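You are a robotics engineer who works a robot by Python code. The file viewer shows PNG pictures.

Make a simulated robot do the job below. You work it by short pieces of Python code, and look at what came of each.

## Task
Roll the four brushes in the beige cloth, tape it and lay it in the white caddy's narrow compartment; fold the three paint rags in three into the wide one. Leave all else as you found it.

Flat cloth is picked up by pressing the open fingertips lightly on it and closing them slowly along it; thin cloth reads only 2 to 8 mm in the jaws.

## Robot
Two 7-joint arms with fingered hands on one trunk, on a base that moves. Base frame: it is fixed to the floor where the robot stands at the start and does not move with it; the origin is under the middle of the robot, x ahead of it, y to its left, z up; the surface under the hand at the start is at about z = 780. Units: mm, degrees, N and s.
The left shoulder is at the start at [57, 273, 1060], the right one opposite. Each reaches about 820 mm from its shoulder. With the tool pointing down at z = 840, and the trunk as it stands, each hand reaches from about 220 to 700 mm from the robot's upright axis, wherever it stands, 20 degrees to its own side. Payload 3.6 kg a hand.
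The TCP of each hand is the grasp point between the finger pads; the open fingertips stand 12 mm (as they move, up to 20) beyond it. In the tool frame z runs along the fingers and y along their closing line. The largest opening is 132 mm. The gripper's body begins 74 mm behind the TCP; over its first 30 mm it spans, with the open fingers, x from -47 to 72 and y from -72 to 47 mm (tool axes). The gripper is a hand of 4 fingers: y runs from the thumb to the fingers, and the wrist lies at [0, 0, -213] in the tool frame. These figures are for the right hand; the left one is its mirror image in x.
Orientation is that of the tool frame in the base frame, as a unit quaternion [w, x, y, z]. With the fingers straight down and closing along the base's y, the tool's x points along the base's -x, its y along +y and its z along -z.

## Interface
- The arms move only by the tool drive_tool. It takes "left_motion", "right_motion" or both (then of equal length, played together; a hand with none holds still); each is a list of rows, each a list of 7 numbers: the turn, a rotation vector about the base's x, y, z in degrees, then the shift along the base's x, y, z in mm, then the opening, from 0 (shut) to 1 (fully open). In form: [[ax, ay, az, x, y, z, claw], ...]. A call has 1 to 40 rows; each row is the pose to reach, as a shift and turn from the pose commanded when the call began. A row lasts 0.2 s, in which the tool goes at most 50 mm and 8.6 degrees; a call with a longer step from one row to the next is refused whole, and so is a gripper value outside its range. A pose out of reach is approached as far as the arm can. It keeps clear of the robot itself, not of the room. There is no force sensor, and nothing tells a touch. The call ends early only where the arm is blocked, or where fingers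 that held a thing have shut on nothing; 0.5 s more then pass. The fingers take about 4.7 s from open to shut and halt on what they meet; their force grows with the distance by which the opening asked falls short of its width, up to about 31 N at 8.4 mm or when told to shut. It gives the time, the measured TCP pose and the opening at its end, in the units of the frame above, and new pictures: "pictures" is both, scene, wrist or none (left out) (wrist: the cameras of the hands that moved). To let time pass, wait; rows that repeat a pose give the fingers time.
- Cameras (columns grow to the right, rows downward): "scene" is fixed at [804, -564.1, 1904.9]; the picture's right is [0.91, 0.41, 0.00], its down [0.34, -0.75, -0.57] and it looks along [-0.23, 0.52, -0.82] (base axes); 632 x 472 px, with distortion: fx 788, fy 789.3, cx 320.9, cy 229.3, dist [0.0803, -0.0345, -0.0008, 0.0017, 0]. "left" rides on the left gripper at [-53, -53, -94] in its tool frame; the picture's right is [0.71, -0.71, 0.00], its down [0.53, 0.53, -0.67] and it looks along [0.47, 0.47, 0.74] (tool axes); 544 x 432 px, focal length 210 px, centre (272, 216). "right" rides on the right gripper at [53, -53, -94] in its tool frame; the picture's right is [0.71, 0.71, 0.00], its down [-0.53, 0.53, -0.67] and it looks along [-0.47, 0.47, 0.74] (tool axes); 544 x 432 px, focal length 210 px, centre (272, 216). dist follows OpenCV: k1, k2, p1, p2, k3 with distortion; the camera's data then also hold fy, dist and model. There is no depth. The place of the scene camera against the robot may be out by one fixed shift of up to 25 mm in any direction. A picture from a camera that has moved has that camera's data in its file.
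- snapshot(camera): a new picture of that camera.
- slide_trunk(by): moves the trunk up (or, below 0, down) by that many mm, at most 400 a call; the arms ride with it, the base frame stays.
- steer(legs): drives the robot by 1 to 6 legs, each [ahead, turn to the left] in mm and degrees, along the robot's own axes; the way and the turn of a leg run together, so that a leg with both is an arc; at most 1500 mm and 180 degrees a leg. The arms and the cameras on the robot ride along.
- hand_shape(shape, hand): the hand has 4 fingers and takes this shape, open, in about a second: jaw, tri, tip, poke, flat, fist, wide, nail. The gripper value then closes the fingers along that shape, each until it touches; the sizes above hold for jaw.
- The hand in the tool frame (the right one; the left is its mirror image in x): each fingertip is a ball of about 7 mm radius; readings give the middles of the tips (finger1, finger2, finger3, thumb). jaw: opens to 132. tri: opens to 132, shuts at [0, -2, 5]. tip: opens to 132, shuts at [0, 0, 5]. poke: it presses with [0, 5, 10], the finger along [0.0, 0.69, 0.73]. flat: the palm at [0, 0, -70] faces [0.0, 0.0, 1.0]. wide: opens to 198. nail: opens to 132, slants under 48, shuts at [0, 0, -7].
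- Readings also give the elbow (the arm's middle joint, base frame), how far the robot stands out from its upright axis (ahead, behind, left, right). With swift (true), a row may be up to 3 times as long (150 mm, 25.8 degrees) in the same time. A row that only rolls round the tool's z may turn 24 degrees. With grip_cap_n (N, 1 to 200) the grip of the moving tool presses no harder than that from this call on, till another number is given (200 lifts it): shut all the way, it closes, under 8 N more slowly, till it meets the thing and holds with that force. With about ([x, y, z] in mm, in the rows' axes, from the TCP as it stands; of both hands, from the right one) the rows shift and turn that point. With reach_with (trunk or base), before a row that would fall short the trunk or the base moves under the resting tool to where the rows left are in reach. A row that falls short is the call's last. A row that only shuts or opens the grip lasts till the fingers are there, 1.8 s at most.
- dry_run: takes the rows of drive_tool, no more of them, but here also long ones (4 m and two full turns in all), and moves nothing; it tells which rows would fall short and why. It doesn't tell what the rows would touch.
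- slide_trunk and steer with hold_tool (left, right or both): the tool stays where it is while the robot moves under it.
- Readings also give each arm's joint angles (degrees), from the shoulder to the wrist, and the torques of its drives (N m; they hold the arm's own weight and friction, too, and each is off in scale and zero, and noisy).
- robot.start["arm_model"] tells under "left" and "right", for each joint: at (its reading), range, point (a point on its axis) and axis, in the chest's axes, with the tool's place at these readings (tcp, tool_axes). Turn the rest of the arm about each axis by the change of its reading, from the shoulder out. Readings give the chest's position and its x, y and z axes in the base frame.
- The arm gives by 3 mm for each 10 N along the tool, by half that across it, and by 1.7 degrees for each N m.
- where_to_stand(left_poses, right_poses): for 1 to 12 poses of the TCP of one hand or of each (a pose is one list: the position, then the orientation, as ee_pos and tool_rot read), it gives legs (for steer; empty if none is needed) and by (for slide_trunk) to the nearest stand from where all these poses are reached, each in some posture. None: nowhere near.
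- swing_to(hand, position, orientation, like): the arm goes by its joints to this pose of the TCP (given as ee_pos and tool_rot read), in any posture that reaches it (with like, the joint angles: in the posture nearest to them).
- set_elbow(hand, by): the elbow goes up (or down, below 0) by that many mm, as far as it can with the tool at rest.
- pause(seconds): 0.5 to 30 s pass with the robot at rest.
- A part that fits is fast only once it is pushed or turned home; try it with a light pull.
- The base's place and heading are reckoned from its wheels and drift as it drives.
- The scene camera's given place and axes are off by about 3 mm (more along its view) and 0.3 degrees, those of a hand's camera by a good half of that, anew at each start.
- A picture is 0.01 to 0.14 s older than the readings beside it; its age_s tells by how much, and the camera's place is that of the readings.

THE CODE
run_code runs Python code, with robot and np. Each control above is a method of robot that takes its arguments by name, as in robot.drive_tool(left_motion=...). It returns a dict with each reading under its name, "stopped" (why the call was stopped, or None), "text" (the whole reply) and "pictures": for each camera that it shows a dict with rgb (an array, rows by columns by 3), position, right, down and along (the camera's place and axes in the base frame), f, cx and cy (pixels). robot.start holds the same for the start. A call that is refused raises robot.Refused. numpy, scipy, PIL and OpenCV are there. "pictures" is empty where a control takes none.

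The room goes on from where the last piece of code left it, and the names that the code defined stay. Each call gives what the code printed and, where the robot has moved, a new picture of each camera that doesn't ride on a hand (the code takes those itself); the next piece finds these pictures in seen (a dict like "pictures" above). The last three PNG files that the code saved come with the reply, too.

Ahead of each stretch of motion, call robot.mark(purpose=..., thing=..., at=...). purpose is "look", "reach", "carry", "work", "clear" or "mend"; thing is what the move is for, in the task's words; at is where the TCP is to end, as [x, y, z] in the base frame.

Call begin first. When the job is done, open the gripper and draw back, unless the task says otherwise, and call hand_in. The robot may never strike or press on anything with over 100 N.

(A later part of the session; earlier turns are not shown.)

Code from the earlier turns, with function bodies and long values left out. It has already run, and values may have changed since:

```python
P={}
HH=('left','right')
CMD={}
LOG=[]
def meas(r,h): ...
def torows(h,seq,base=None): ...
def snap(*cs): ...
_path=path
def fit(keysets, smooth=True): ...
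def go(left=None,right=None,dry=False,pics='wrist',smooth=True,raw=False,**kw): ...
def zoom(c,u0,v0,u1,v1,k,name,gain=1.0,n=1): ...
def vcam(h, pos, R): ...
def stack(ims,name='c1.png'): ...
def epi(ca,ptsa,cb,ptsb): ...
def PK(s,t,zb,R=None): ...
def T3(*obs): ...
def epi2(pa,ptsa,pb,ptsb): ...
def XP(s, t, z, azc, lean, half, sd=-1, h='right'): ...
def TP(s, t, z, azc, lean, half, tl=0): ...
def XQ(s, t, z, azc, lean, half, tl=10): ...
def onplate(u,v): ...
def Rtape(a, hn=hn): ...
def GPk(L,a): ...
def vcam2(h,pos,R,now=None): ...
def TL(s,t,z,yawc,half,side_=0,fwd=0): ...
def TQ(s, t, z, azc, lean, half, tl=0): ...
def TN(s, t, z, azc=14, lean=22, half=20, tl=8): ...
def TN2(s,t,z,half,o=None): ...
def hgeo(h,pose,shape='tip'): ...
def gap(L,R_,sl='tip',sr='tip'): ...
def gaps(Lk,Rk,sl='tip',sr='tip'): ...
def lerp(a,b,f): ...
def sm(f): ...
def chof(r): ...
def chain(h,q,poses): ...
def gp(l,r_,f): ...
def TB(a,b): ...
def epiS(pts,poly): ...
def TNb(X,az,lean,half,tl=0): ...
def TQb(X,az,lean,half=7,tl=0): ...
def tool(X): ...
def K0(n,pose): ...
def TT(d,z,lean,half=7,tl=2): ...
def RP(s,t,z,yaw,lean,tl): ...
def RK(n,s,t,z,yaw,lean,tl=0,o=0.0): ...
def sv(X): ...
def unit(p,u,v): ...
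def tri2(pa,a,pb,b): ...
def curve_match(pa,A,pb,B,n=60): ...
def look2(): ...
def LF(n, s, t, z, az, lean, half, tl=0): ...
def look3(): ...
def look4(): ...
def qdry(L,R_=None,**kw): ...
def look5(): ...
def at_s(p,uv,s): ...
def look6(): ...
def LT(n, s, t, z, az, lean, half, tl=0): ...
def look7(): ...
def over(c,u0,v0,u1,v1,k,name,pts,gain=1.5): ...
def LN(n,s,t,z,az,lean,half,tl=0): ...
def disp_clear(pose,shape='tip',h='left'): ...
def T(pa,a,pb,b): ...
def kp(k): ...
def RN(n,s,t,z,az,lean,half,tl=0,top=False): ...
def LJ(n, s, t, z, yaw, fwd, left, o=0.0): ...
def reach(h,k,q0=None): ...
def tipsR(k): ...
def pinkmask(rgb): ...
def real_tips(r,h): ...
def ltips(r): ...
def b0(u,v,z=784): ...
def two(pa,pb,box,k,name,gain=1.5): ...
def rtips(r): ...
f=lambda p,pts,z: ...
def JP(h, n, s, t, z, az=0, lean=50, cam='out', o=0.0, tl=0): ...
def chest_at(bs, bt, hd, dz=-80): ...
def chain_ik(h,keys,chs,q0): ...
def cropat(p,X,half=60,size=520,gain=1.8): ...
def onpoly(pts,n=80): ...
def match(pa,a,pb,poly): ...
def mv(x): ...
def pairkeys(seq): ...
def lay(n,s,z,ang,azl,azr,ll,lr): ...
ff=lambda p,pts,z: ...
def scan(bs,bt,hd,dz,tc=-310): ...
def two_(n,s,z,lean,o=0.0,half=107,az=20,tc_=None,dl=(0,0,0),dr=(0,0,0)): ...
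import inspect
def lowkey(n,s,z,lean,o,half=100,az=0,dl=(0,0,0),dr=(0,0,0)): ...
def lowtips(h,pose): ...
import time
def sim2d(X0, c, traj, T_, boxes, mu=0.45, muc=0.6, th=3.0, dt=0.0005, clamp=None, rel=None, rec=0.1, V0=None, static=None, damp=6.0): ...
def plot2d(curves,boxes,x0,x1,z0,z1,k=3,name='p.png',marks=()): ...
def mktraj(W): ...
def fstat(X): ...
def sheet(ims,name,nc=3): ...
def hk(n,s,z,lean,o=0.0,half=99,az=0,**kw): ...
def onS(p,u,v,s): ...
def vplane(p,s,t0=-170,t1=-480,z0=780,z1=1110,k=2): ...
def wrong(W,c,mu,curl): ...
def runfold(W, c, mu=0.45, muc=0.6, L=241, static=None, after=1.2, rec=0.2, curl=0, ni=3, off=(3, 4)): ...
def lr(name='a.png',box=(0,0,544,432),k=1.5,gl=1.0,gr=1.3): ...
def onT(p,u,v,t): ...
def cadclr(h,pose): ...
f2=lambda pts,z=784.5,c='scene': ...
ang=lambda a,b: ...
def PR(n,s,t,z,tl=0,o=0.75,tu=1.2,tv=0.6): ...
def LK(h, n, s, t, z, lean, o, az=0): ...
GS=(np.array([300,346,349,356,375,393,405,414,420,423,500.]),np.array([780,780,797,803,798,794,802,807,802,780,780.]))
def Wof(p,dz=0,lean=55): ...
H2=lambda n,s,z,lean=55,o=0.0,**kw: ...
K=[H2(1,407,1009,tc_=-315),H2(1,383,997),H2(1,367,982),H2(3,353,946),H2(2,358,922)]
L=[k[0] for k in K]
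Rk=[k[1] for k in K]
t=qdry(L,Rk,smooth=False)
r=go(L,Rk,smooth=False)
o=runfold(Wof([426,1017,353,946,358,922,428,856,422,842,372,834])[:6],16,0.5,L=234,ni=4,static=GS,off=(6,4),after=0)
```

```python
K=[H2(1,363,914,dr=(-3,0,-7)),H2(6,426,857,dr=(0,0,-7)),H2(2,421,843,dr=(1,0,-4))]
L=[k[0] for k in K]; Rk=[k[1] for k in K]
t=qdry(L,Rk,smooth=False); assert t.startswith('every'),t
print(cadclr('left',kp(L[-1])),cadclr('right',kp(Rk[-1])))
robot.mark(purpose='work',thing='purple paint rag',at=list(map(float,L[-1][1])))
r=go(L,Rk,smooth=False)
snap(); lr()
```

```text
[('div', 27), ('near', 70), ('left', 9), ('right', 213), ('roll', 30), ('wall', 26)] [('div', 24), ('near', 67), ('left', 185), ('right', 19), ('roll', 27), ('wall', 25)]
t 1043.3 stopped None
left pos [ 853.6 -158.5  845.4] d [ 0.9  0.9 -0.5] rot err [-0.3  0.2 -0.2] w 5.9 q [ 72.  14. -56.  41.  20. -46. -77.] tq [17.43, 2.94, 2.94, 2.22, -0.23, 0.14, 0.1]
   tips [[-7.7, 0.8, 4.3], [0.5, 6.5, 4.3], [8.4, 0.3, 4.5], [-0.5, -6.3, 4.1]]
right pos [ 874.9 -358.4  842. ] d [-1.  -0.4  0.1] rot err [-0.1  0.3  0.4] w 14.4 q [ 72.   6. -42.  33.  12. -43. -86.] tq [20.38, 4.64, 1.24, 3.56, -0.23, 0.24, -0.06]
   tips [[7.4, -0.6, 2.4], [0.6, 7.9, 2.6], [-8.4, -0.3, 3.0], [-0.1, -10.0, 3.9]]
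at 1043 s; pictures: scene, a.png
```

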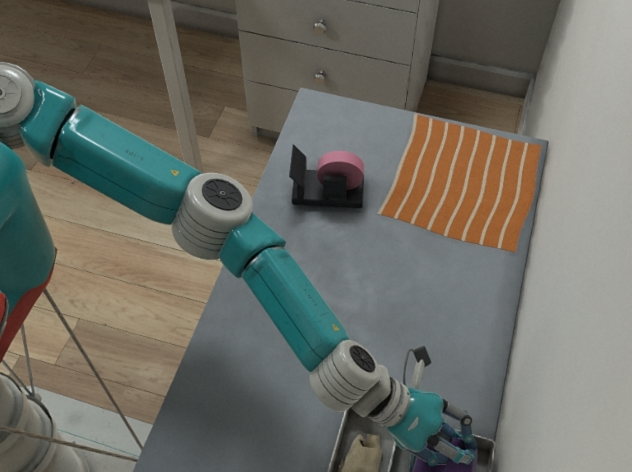

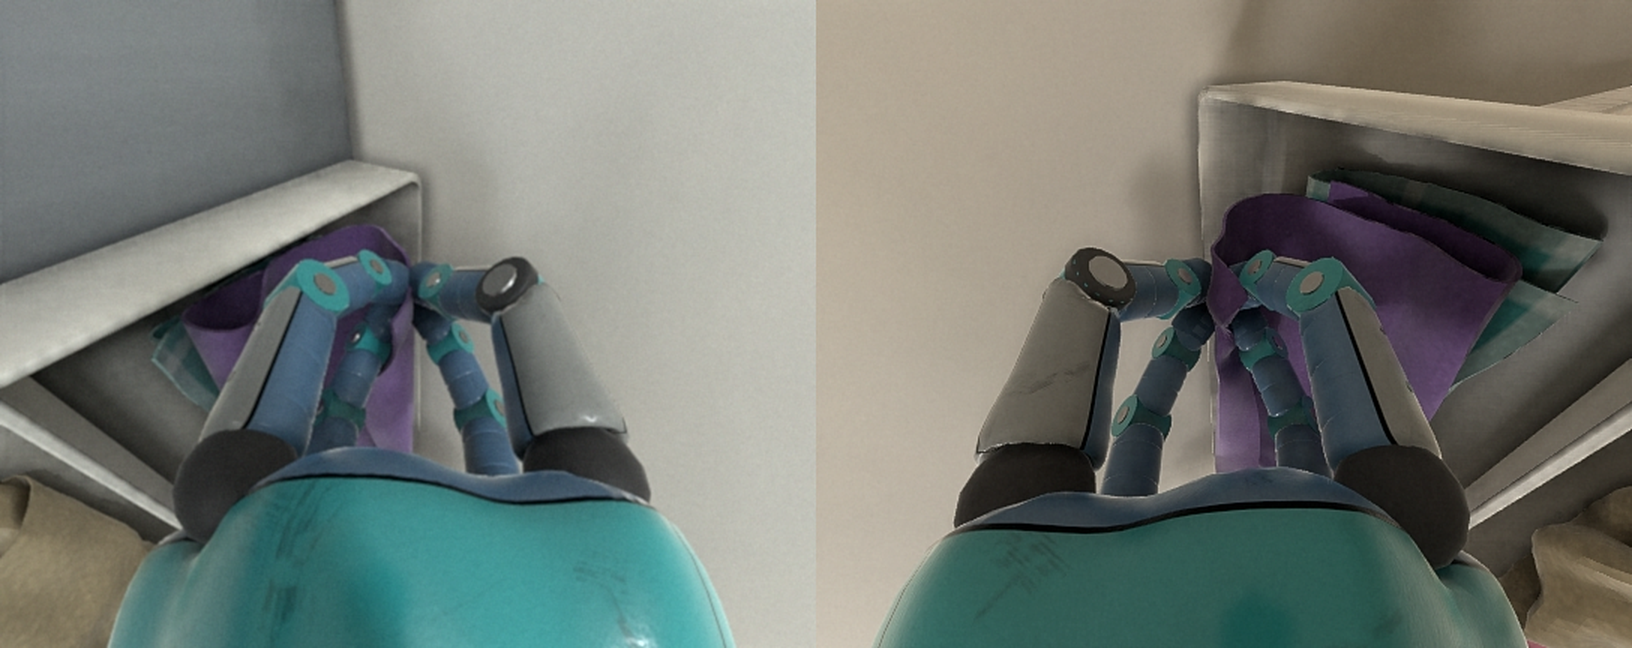

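```python
sheet([zoom('left',80,130,300,300,4,None,1.5,4),zoom('right',250,90,544,280,4,None,1.8,4)],'a.png',1) if False else None
zoom('left',80,130,300,300,5,'a.png',1.5,4); zoom('right',250,90,544,280,5,'b.png',1.8,4)
print('L',[onT(P['left'],u,v,-208).tolist() for u,v in ((122,211),(140,220),(165,216),(180,180),(215,155),(245,150),(265,162))],'green',ff(P['left'],[(102,240)],804))
print('R',[onT(P['right'],u,v,-448).tolist() for u,v in ((470,178),(455,188),(410,162),(365,145),(320,130),(285,133),(270,155),(344,120))],'green',ff(P['right'],[(508,200)],803))
```

```text
L [[364.0, -208.0, 788.0], [366.0, -208.0, 802.0], [375.0, -208.0, 810.0], [400.0, -208.0, 788.0], [437.0, -208.0, 780.0], [456.0, -208.0, 793.0], [450.0, -208.0, 817.0]] green [(349, -206)]
R [[353.0, -448.0, 803.0], [354.0, -448.0, 814.0], [372.0, -448.0, 809.0], [392.0, -448.0, 810.0], [416.0, -448.0, 814.0], [423.0, -448.0, 831.0], [408.0, -448.0, 850.0], [419.0, -448.0, 792.0]] green [(342, -446)]
at 1043 s; pictures: a.png, b.png
```

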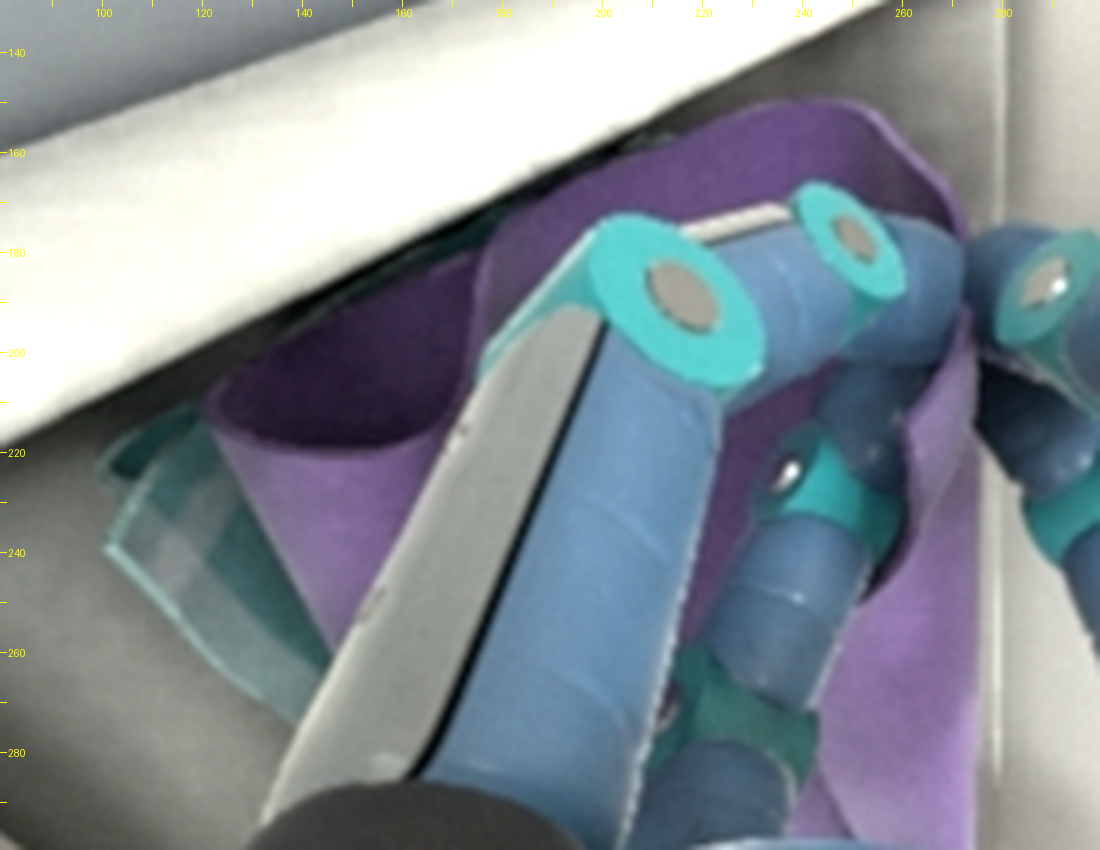

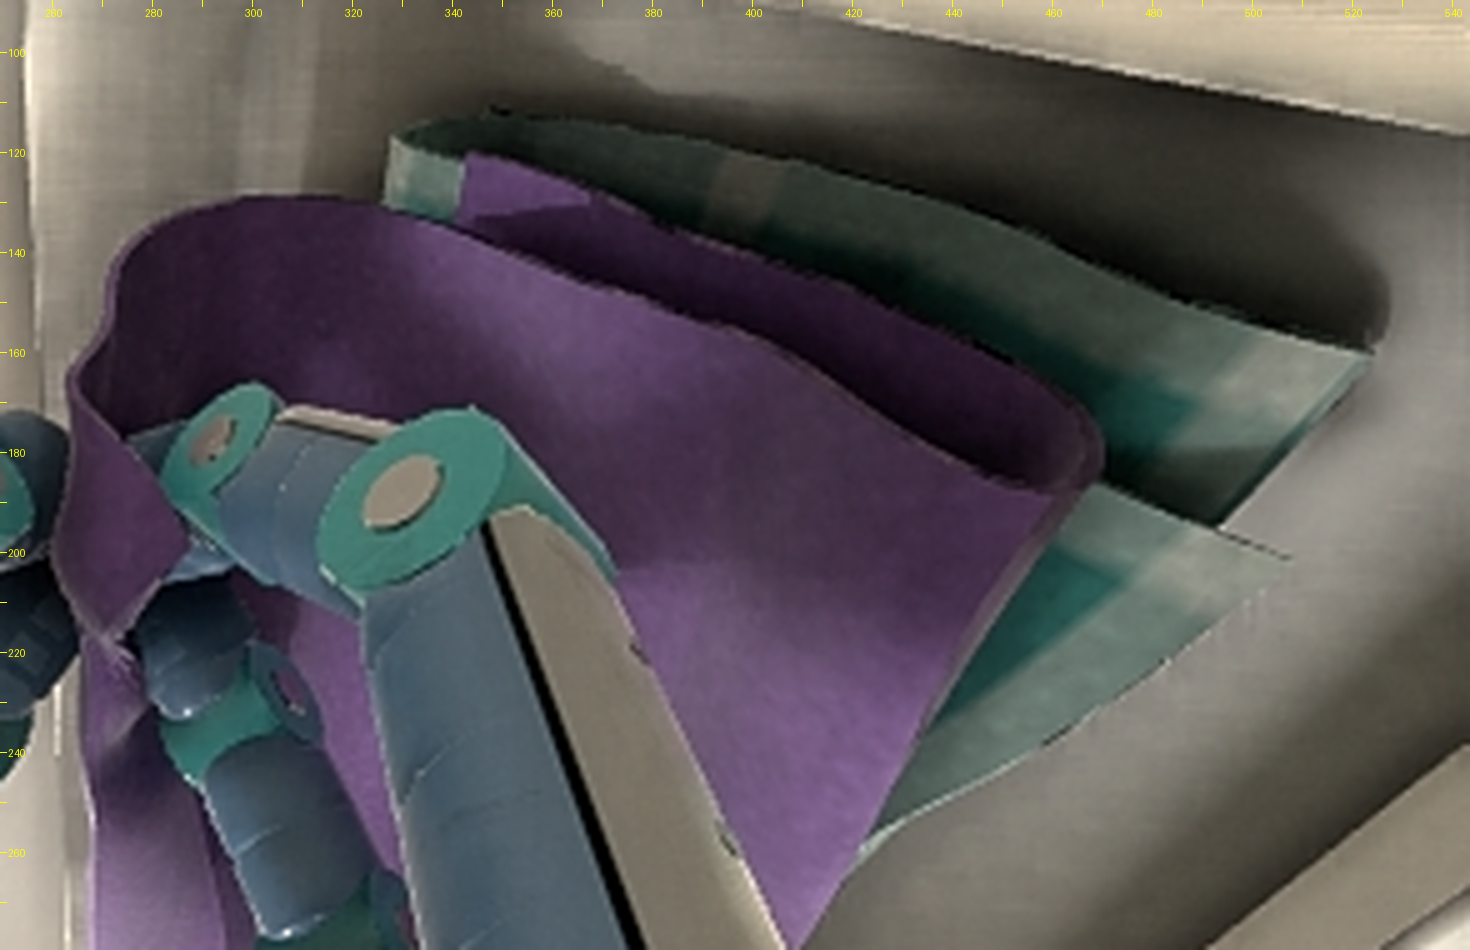

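```python
K=[H2(3,400,846,44,dr=(0,0,-2)),H2(3,376,845,35)]
L=[k[0] for k in K]; Rk=[k[1] for k in K]
t=qdry(L,Rk); assert t.startswith('every'),t
robot.mark(purpose='work',thing='purple paint rag',at=list(map(float,L[-1][1])))
r=go(L,Rk)
snap(); lr()
sheet([zoom('left',190,100,350,310,4,None,1.3),zoom('right',194,90,354,300,4,None,1.7)],'b.png',2)
```

```text
t 1045.0 stopped None
left pos [ 809.6 -163.8  848.6] d [ 0.4  0.4 -0.5] rot err [-0.3  0.4 -0.1] w 5.9 q [ 76.  16. -51.  44.  40. -65. -92.] tq [17.74, 3.33, 3.22, 1.72, -0.15, 0.24, 0.08]
   tips [[-6.8, 1.0, 3.9], [0.5, 6.5, 4.3], [8.4, 0.3, 4.5], [-0.5, -6.3, 4.1]]
right pos [ 830.5 -362.6  849.6] d [-1.   0.4  0.5] rot err [-0.1 -0.   0.6] w 13.3 q [  75.    8.  -36.   37.   28.  -65. -100.] tq [19.47, 4.98, 1.08, 3.98, -0.18, 0.23, 0.05]
   tips [[6.6, -0.1, 2.3], [-0.2, 7.2, 2.2], [-8.4, -0.3, 3.0], [0.1, -8.8, 2.8]]
at 1045 s; pictures: scene, a.png, b.png
```

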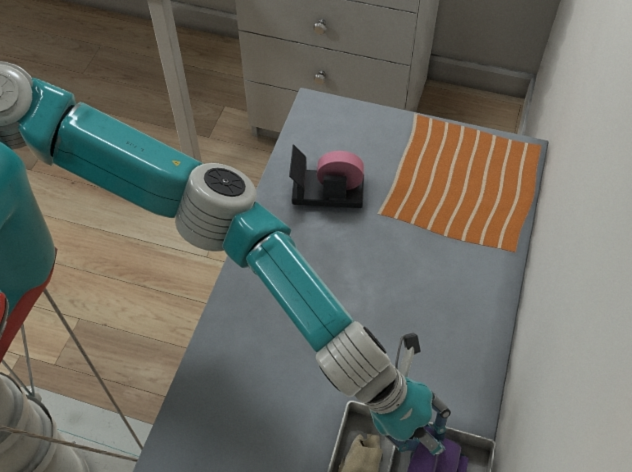

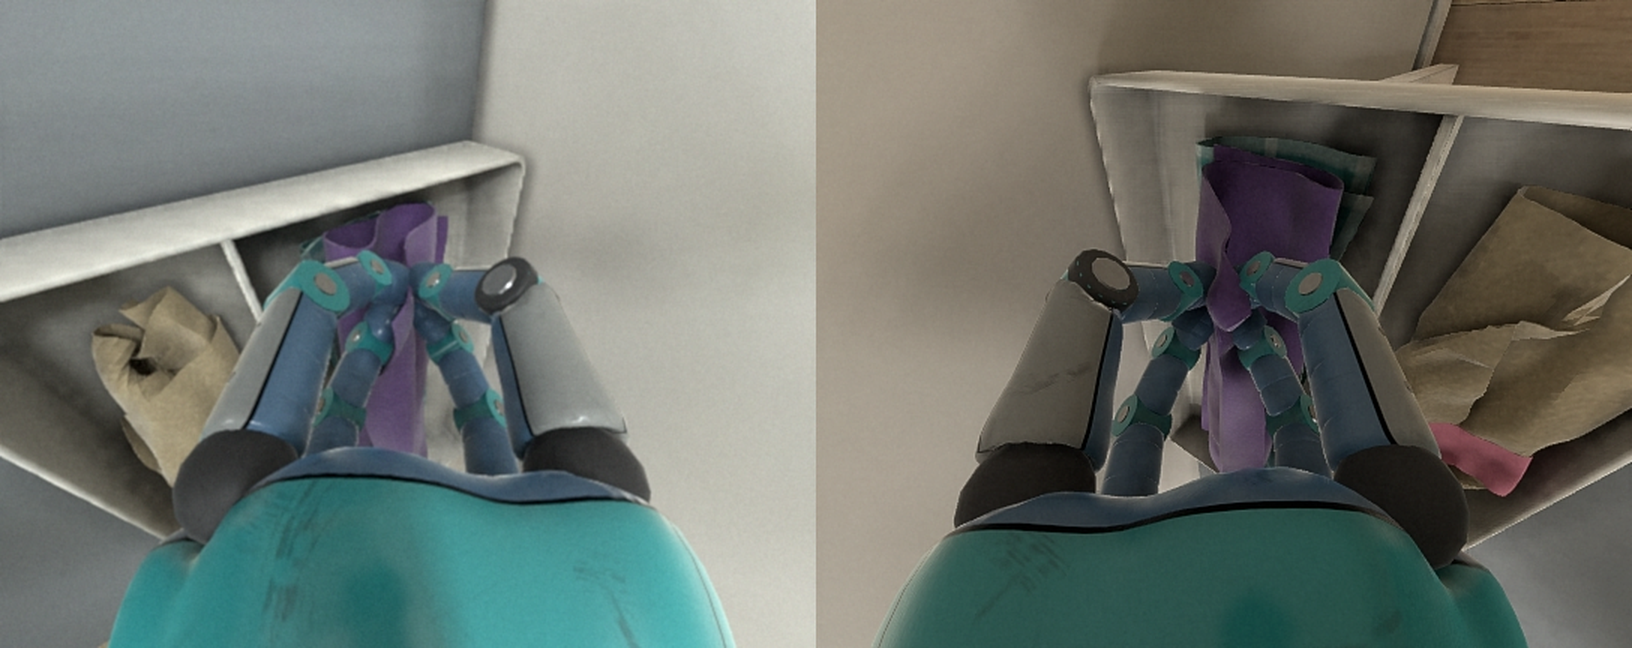

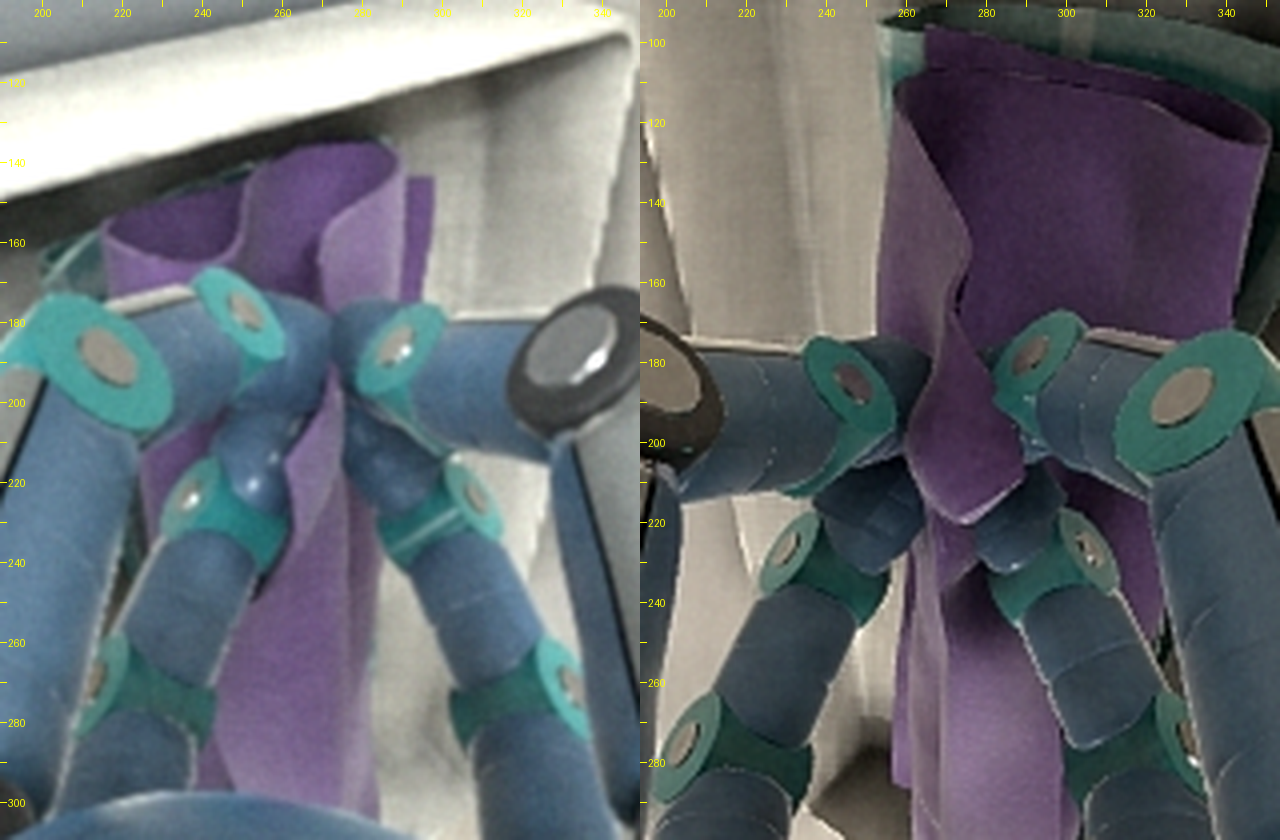

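```python
print('L',[onT(P['left'],u,v,-202).tolist() for u,v in ((215,157),(250,150),(275,135),(289,141),(270,160))],ff(P['left'],[(298,143)],809))
print('R',[onT(P['right'],u,v,-449).tolist() for u,v in ((351,123),(320,115),(275,106),(257,114),(275,150))],ff(P['right'],[(265,96)],809))
```

```text
L [[364.0, -202.0, 797.0], [388.0, -202.0, 801.0], [418.0, -202.0, 789.0], [420.0, -202.0, 804.0], [391.0, -202.0, 821.0]] [(425, -203)]
R [[352.0, -449.0, 808.0], [370.0, -449.0, 806.0], [401.0, -449.0, 807.0], [400.0, -449.0, 826.0], [366.0, -449.0, 858.0]] [(407, -454)]
at 1045 s; pictures: none, as the robot has not moved
```

```python
K=[H2(2,380,836,35,dr=(8,0,0))]
L=[k[0] for k in K]; Rk=[k[1] for k in K]
K2=[H2(4,382,837,35,0.16,dr=(7,0,0)),H2(3,360,850,32,0.24,dr=(4,0,0)),H2(3,328,897,32,0.24)]
L2=[k[0] for k in K2]; R2=[k[1] for k in K2]
S=fit({'left':L+L2,'right':Rk+R2}); print(np.min([[x[1] for x in cadclr(h,p)] for h in HH for p in S[h]],0))
t=qdry(L+L2,Rk+R2); assert t.startswith('every'),t
robot.mark(purpose='work',thing='purple paint rag',at=list(map(float,L[-1][1])))
r=go(L,Rk,pics='none')
snap('left','right'); sheet([zoom('left',190,100,350,310,4,None,1.3),zoom('right',194,90,354,300,4,None,1.7)],'b.png',2)
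robot.mark(purpose='clear',thing='purple paint rag',at=list(map(float,L2[-1][1])))
r=go(L2,R2)
snap(); lr()
sheet([zoom('left',210,80,340,300,5,None,1.2,4),zoom('right',210,70,340,290,5,None,1.4,4)],'c.png',2)
```

```text
[16 64  7 27 16 50]
t 1045.9 stopped None
left pos [ 813.3 -162.7  839.8] d [ 0.2  1.1 -0.3] rot err [-0.3  0.4 -0.1] w 5.9 q [ 76.  14. -51.  40.  40. -63. -93.] tq [16.46, 3.66, 3.04, 2.63, -0.23, 0.27, 0.2]
   tips [[-6.8, 1.0, 3.9], [0.5, 6.5, 4.3], [8.4, 0.3, 4.5], [-0.5, -6.3, 4.1]]
right pos [ 842.4 -361.8  840.5] d [-1.  -0.1  0.4] rot err [-0.1 -0.   0.6] w 13.3 q [  80.    4.  -35.   23.   30.  -58. -104.] tq [19.99, 5.58, 0.73, 3.79, -0.19, 0.26, 0.04]
   tips [[6.6, -0.1, 2.3], [-0.2, 7.2, 2.2], [-8.4, -0.3, 3.0], [0.1, -8.8, 2.8]]
t 1049.7 stopped None
left pos [ 762.1 -170.2  901. ] d [ 0.4 -0.6 -0.2] rot err [-0.2 -0.1 -0.1] w 30.8 q [ 74.  23. -49.  65.  42. -81. -85.] tq [16.69, 3.32, 4.16, 1.57, -0.21, 0.2, 0.1]
   tips [[-21.9, 0.3, 5.8], [-0.6, 22.8, 4.6], [23.0, 0.3, 4.2], [0.1, -21.7, 4.7]]
right pos [ 782.9 -368.9  901.4] d [-1.1 -0.6  0.2] rot err [-0.2  0.2  0.4] w 32.8 q [ 71.  14. -35.  61.  30. -84. -95.] tq [19.89, 4.49, 2.03, 2.9, -0.2, 0.25, 0.03]
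   tips [[23.4, -0.4, 5.2], [0.0, 23.1, 5.9], [-22.7, 0.4, 4.8], [-0.6, -23.3, 5.2]]
at 1050 s; pictures: scene, b.png, a.png, c.png
```

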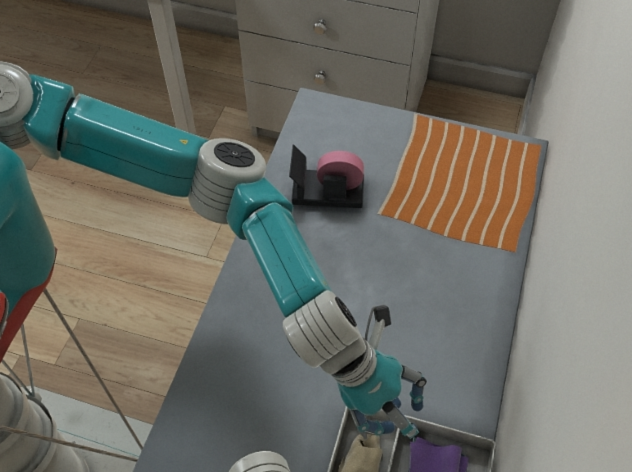

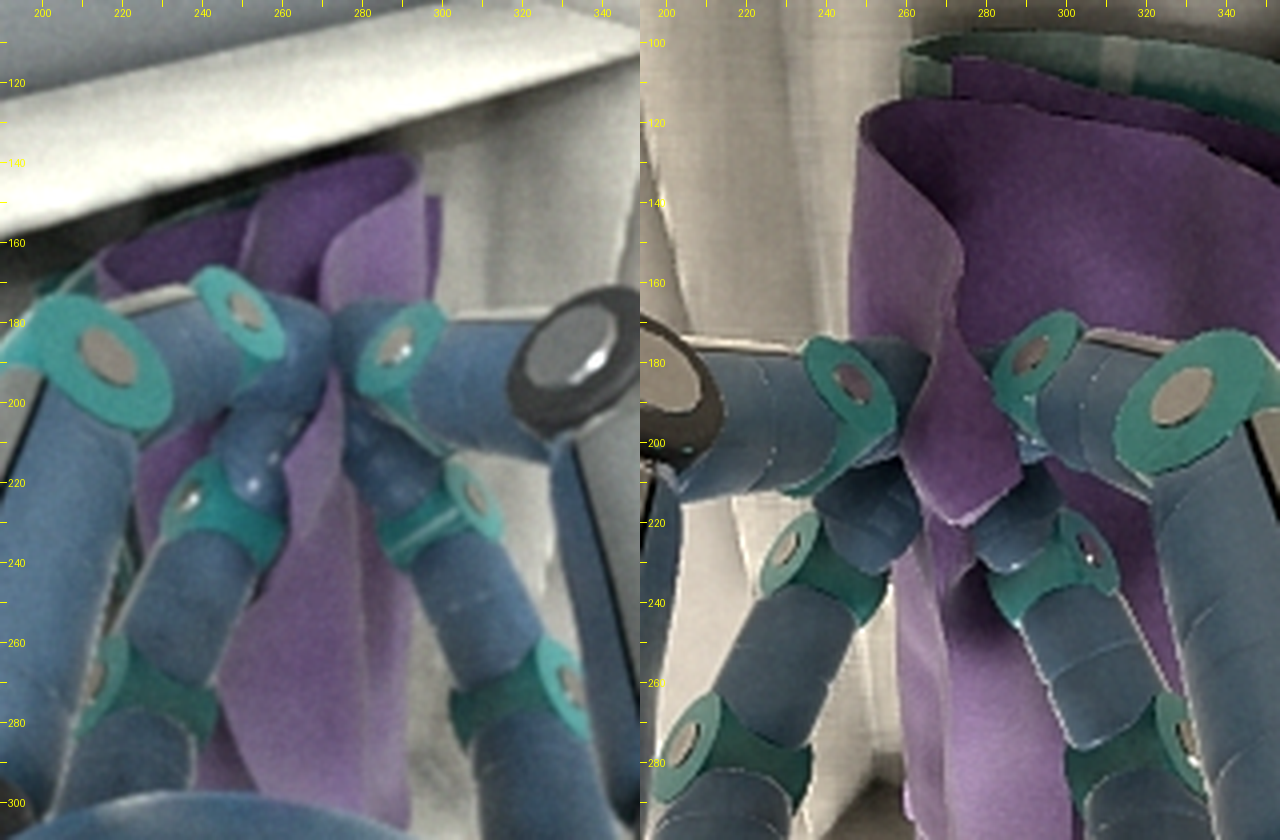

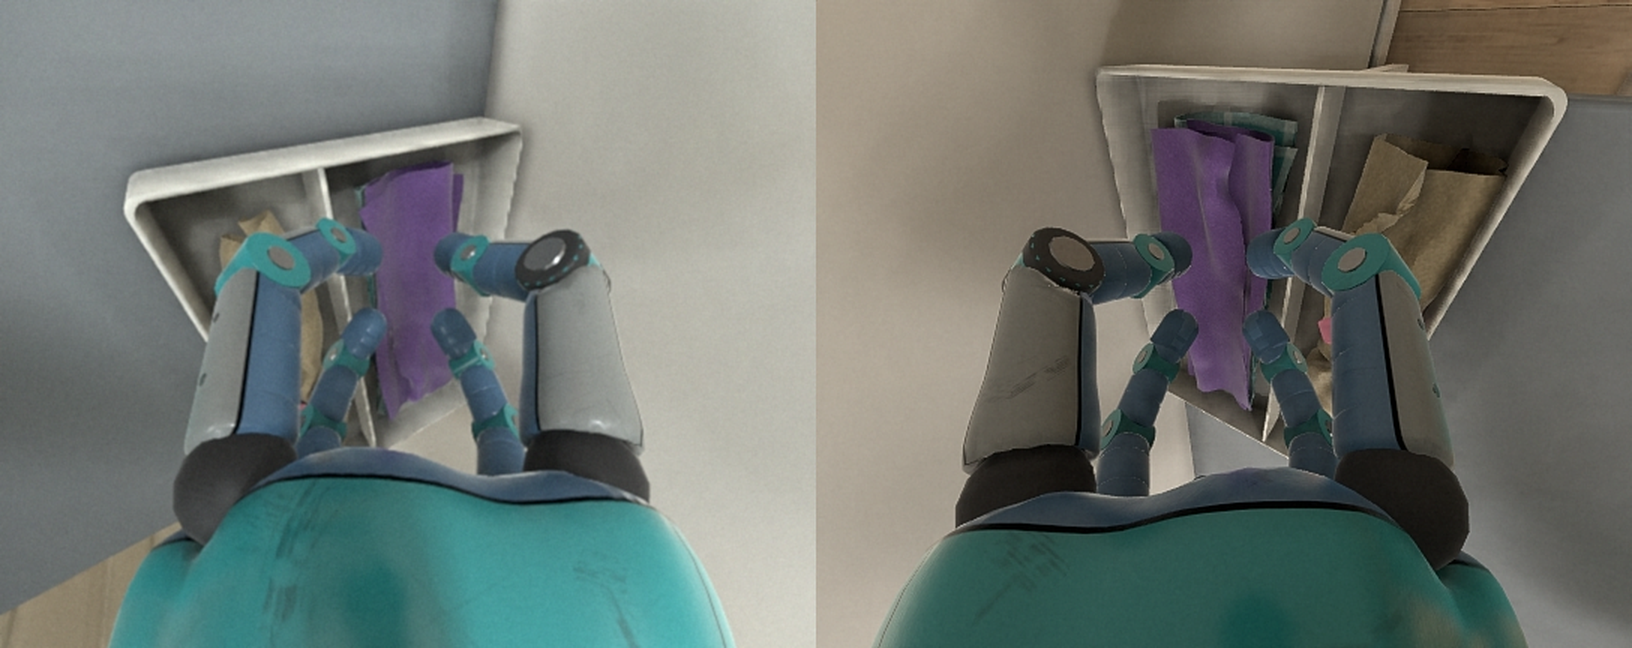

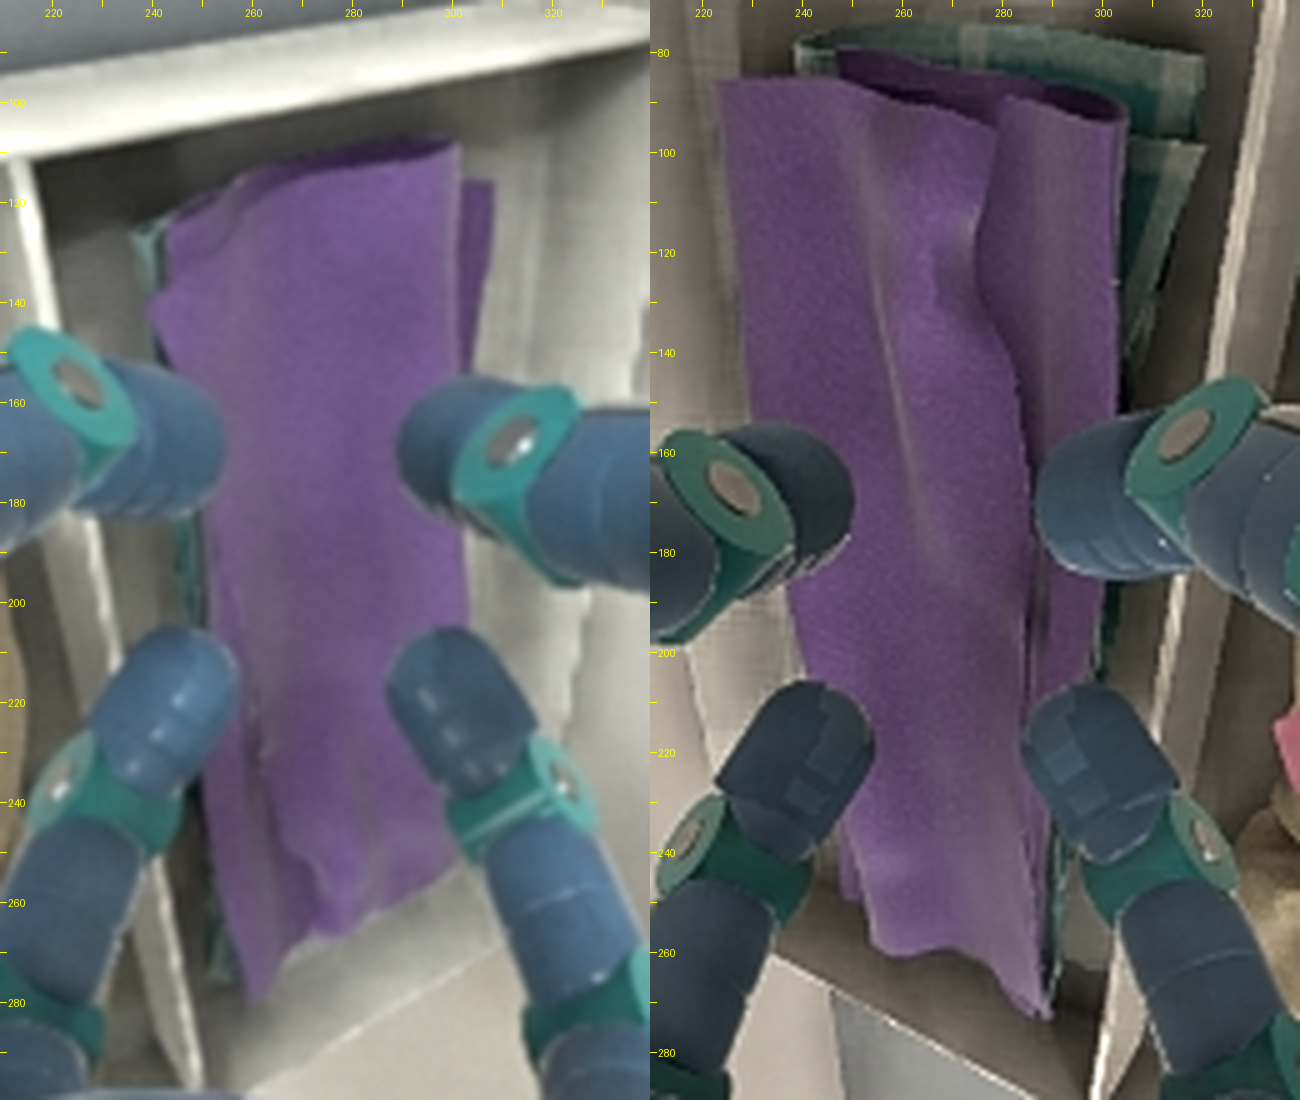

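```python
for nm,a,b in (('R nearfold',(261,279),(305,93)),('R top end',(274,266),(279,95)),('R farfold',(301,252),(223,86)),('L nearfold',(242,126),(287,272)),('L top end',(239,139),(285,268)),('L farfold',(301,109),(255,259)),('L hem',(308,116),(248,248))):
    print(nm,T(P['left'],a,P['right'],b))
print('edge R',ff(P['right'],[(279,95),(274,125),(283,148),(286,200),(283,250)],820))
print('edge L',ff(P['left'],[(239,139),(252,190),(262,235),(272,255),(274,266)],820))
print('far R',ff(P['right'],[(223,86),(229,148),(240,200),(252,245)],820),'far L',ff(P['left'],[(301,109),(302,150),(303,200),(302,250)],820))
print('near R',ff(P['right'],[(305,93),(303,145),(299,200),(289,245)],811))
zoom('scene',380,410,510,472,8,'b.png',1.2,4)
```

```text
R nearfold (array([ 356.2, -448.3,  810.6]), np.float64(8.9))
R top end (array([ 384.9, -442. ,  803.4]), np.float64(11.0))
R farfold (array([ 445.2, -442.6,  804.3]), np.float64(6.1))
L nearfold (array([ 352. , -201.7,  810.7]), np.float64(0.7))
L top end (array([ 351.8, -212.5,  811.2]), np.float64(6.6))
L farfold (array([ 411.5, -196.1,  814. ]), np.float64(1.5))
L hem (array([ 428.8, -206.8,  807.1]), np.float64(1.0))
edge R [(369, -447), (373, -424), (363, -405), (357, -348), (357, -263)]
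edge L [(344, -208), (353, -262), (362, -335), (377, -387), (381, -418)]
far R [(426, -447), (429, -389), (423, -321), (409, -240)] far L [(408, -194), (414, -235), (424, -305), (436, -414)]
near R [(351, -449), (348, -408), (346, -347), (352, -267)]
at 1050 s; pictures: b.png
```

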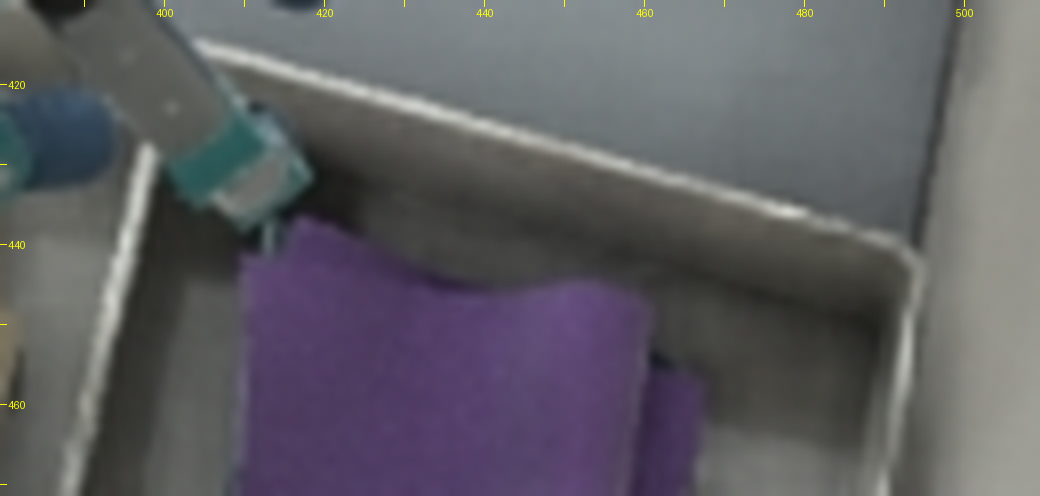

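```python
zoom('scene',270,90,570,270,4,'a.png',1.0,4)
Co=f2([(379,213),(517,250.5),(542,141),(415,113.5)]); print(Co.round(1),Co.mean(0))
print('disp',f2([(291,204),(362,209),(364,178)],790).round().tolist())
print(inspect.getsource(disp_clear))
for az,lean in ((0,42),(12,42),(24,42)):
    K=[LK('left',6,315,-20,900,36,0.55,az/2),LK('left',7,300,225,830,lean,0.8,az),LK('left',2,300,245,789,lean,0.8,az),LK('left',7,300,-60,789,lean,0.8,az),LK('left',6,85,-70,789,lean,0.8,az),LK('left',7,80,-375,789,lean,0.8,az)]
    print(az,qdry(K,None)[:260].split('\n')[0],[disp_clear(kp(k),'jaw') for k in K[1:3]])
    print(chain_ik('left',K,[chof(r)]*6,r['left_joint angles']))
```

```text
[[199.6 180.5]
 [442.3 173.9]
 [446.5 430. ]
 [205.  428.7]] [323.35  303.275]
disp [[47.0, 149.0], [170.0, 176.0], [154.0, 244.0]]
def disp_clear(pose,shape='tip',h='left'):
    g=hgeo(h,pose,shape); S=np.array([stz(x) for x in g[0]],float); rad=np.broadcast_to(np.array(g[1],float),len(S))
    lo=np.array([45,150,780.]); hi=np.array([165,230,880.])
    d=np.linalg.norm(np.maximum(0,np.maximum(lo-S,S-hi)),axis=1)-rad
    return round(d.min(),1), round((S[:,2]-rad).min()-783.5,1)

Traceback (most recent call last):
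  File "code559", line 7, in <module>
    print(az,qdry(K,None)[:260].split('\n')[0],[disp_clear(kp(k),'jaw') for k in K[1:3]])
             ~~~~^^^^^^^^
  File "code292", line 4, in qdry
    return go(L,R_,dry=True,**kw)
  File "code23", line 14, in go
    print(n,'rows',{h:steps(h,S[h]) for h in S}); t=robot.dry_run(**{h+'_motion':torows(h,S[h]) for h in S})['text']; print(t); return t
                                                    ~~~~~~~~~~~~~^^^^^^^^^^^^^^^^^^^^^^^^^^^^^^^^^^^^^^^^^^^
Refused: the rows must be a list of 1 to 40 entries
at 1050 s; pictures: a.png
```

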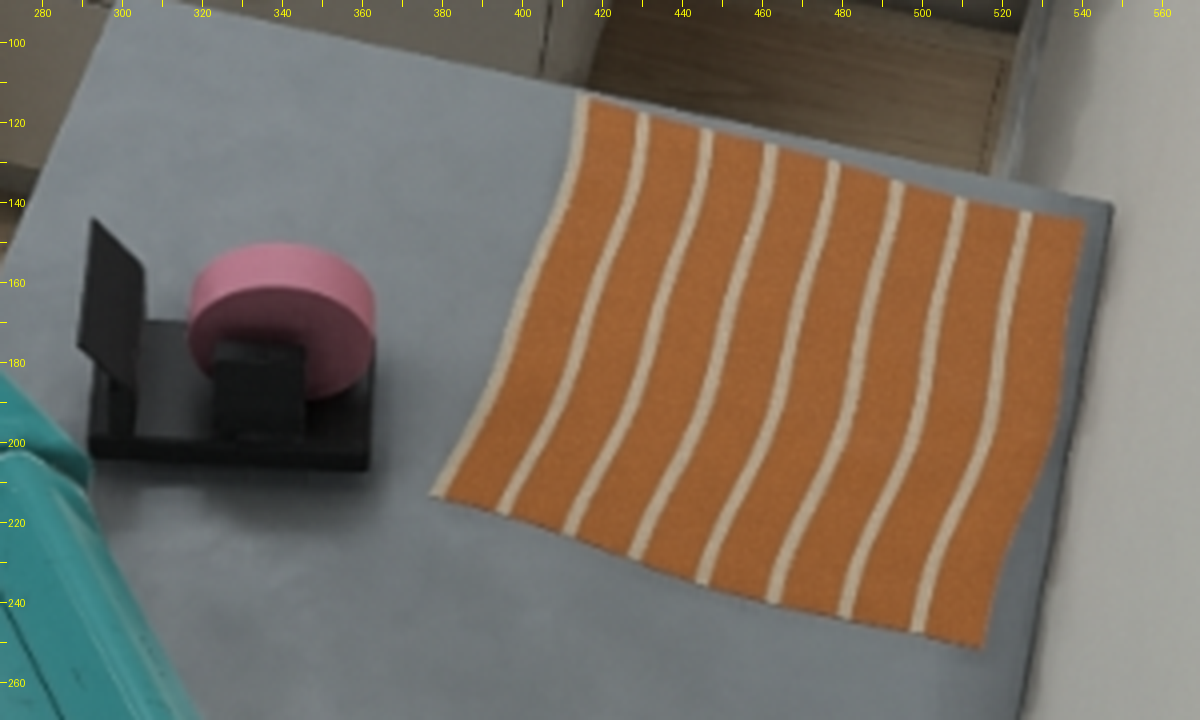

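```python
for az,lean in ((0,42),(12,42),(24,42)):
    K=[LK('left',3,315,-20,900,36,0.55,az/2),LK('left',3,300,225,830,lean,0.8,az),LK('left',1,300,245,789,lean,0.8,az),LK('left',3,300,-60,789,lean,0.8,az),LK('left',3,85,-70,789,lean,0.8,az),LK('left',3,80,-375,789,lean,0.8,az)]
    S=_path('left',K,False)
    t=robot.dry_run(left_motion=torows('left',S))['text']
    print(az,t[:260].split('\n')[0],[disp_clear(kp(k),'jaw') for k in K[1:3]])
    print(chain_ik('left',K,[chof(r)]*6,r['left_joint angles']))
```

```text
0 every row is in reach [(np.float64(63.2), np.float64(39.2)), (np.float64(37.8), np.float64(-1.8))]
[(0.0, [64, 47, -41, 77, 49, -74, -99], 40, [-33, 123, 1035]), (0.0, [49, 61, -32, 58, 69, -50, -134], 37, [-103, 200, 1021]), (0.2, [48, 57, -32, 49, 72, -45, -143], 28, [-97, 189, 1006]), (0.1, [53, 39, -44, 79, 32, -64, -89], 51, [-51, 106, 967]), (0.3, [31, 53, -44, 131, 20, -86, -68], 12, [-150, 189, 935]), (0.0, [55, 1, -61, 95, 5, -103, -58], 12, [-60, -95, 909])]
12 every row is in reach [(np.float64(64.1), np.float64(39.2)), (np.float64(37.7), np.float64(-1.8))]
[(0.0, [64, 46, -42, 77, 46, -77, -92], 37, [-29, 117, 1035]), (0.3, [49, 61, -35, 62, 56, -52, -113], 58, [-101, 199, 1021]), (0.1, [48, 58, -35, 54, 58, -46, -119], 51, [-98, 190, 1006]), (0.1, [55, 37, -45, 78, 26, -71, -77], 43, [-43, 90, 967]), (0.0, [34, 49, -46, 130, 16, -97, -58], 13, [-133, 170, 928]), (0.0, [59, -1, -63, 89, 8, -109, -46], 6, [-53, -115, 926])]
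24 every row is in reach [(np.float64(66.7), np.float64(39.2)), (np.float64(41.3), np.float64(-1.8))]
[(0.0, [65, 44, -43, 76, 43, -80, -86], 35, [-25, 111, 1035]), (0.1, [50, 59, -37, 63, 45, -57, -96], 57, [-94, 192, 1021]), (0.1, [49, 57, -37, 56, 46, -50, -99], 53, [-92, 185, 1006]), (0.0, [57, 34, -47, 75, 21, -78, -66], 36, [-33, 71, 970]), (0.0, [38, 45, -49, 128, 14, -107, -48], 8, [-116, 151, 924]), (0.0, [76, 0, -77, 82, 32, -108, -19], 6, [-17, -133, 1002])]
at 1050 s; pictures: scene
```

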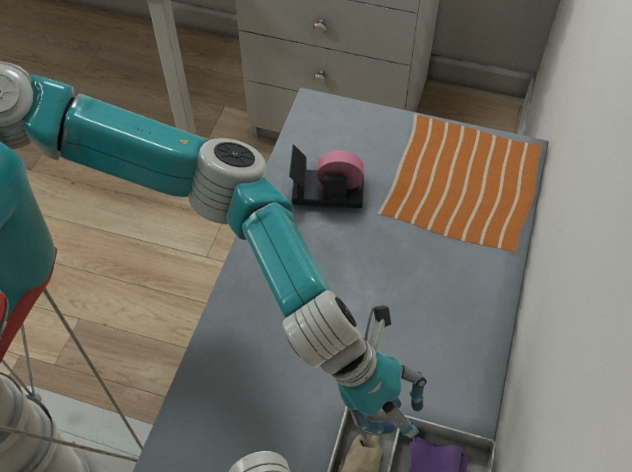

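```python
L=[LK('left',5,312,-40,895,37,0.45),LK('left',7,305,222,835,42,0.76),LK('left',3,305,250,797,42,0.8),LK('left',1,305,250,788.6,42,0.8)]
Rk=[JP('right',6,190,-445,905,0,38,'out',0.36),JP('right',7,20,-495,865,0,45,'out',0.5),JP('right',3,-5,-500,845,0,47,'out',0.5)]
t=qdry(L,Rk); assert t.startswith('every'),t
S=fit({'left':L,'right':Rk}); print(min(disp_clear(p,'jaw')[0] for p in S['left']),min(min(x[1] for x in cadclr(h,p)) for h in HH for p in S[h]),gap(kp(LK('left',1,55,-373,789,42,0.8)),kp(Rk[-1]),'jaw','jaw')[0])
robot.mark(purpose='reach',thing='orange paint rag',at=list(map(float,L[-1][1])))
r=go(L,Rk)
print([np.round(sv(x),1).tolist() for x in ltips(r)])
snap(); lr()
```

```text
Traceback (most recent call last):
  File "code561", line 3, in <module>
    t=qdry(L,Rk); assert t.startswith('every'),t
                         ~~~~~~~~~~~~^^^^^^^^^
AssertionError: right hand would fall short: row 12, 13, 14, 15, 16 (row 12: joint 4, 6 at its end (1 is at the shoulder); short by 10.0 mm and 0.0 degrees; the last pose is in reach with the trunk moved by 50.0 mm; with reach_with the robot looks for a place from which the rows are in reach)
left fingertips at the last pose, as now bent (base frame): [[708.0, 307.0, 805.0], [711.0, 275.0, 805.0], [735.0, 277.0, 827.0], [731.0, 309.0, 827.0]]
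right fingertips at the last pose, as now bent (base frame): [[456.0, -509.0, 834.0], [452.0, -477.0, 833.0], [474.0, -475.0, 857.0], [478.0, -506.0, 857.0]]
at 1050 s; pictures: scene
```

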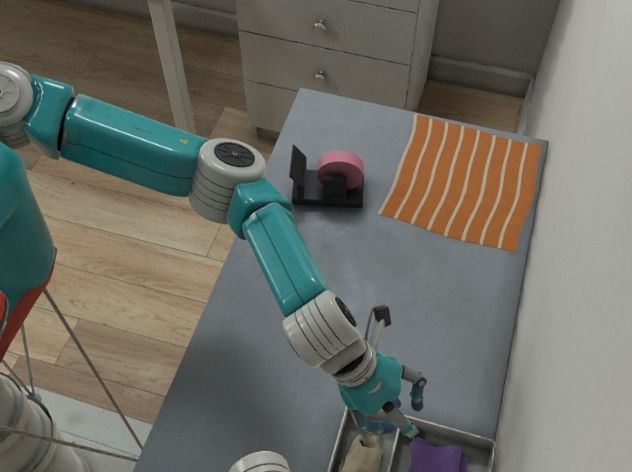

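```python
Rk=[JP('right',7,200,-460,902,0,38,'out',0.38),JP('right',9,70,-512,850,0,45,'out',0.5)]
t=qdry(L,Rk); assert t.startswith('every'),t
S=fit({'left':L,'right':Rk}); print(min(disp_clear(p,'jaw')[0] for p in S['left']),min(min(x[1] for x in cadclr(h,p)) for h in HH for p in S[h]),gap(kp(LK('left',1,55,-373,789,42,0.8)),kp(Rk[-1]),'jaw','jaw')[0])
robot.mark(purpose='reach',thing='orange paint rag',at=list(map(float,L[-1][1])))
r=go(L,Rk)
print([np.round(sv(x),1).tolist() for x in ltips(r)])
snap(); lr()
```

```text
42.4 50 37.6
t 1054.2 stopped None
left pos [718.2 291.5 823.3] d [0.5 0.1 2.7] rot err [-0.2  0.2 -0.1] w 104.9 q [  50.   56.  -30.   44.   73.  -46. -147.] tq [11.12, 7.49, 2.22, 1.23, 0.03, 0.1, 0.06]
   tips [[-58.3, -0.5, 5.6], [0.2, 59.7, 5.3], [58.4, -0.6, 6.3], [-0.1, -59.0, 5.9]]
right pos [ 537.4 -495.   854.1] d [-0.3  0.6  0.6] rot err [-0.1  0.2  0.4] w 65.9 q [  30.   39.  -42.  140.   11. -102.  -74.] tq [9.52, 4.82, 2.62, 3.09, -0.28, 0.28, 0.03]
   tips [[38.8, -0.3, 5.8], [0.3, 40.1, 5.0], [-40.2, -0.5, 5.3], [-0.2, -39.9, 4.7]]
[[306.8, 291.6, 791.8], [305.6, 207.6, 791.5], [368.8, 209.2, 846.5], [368.6, 291.9, 846.5]]
at 1054 s; pictures: scene, a.png
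```

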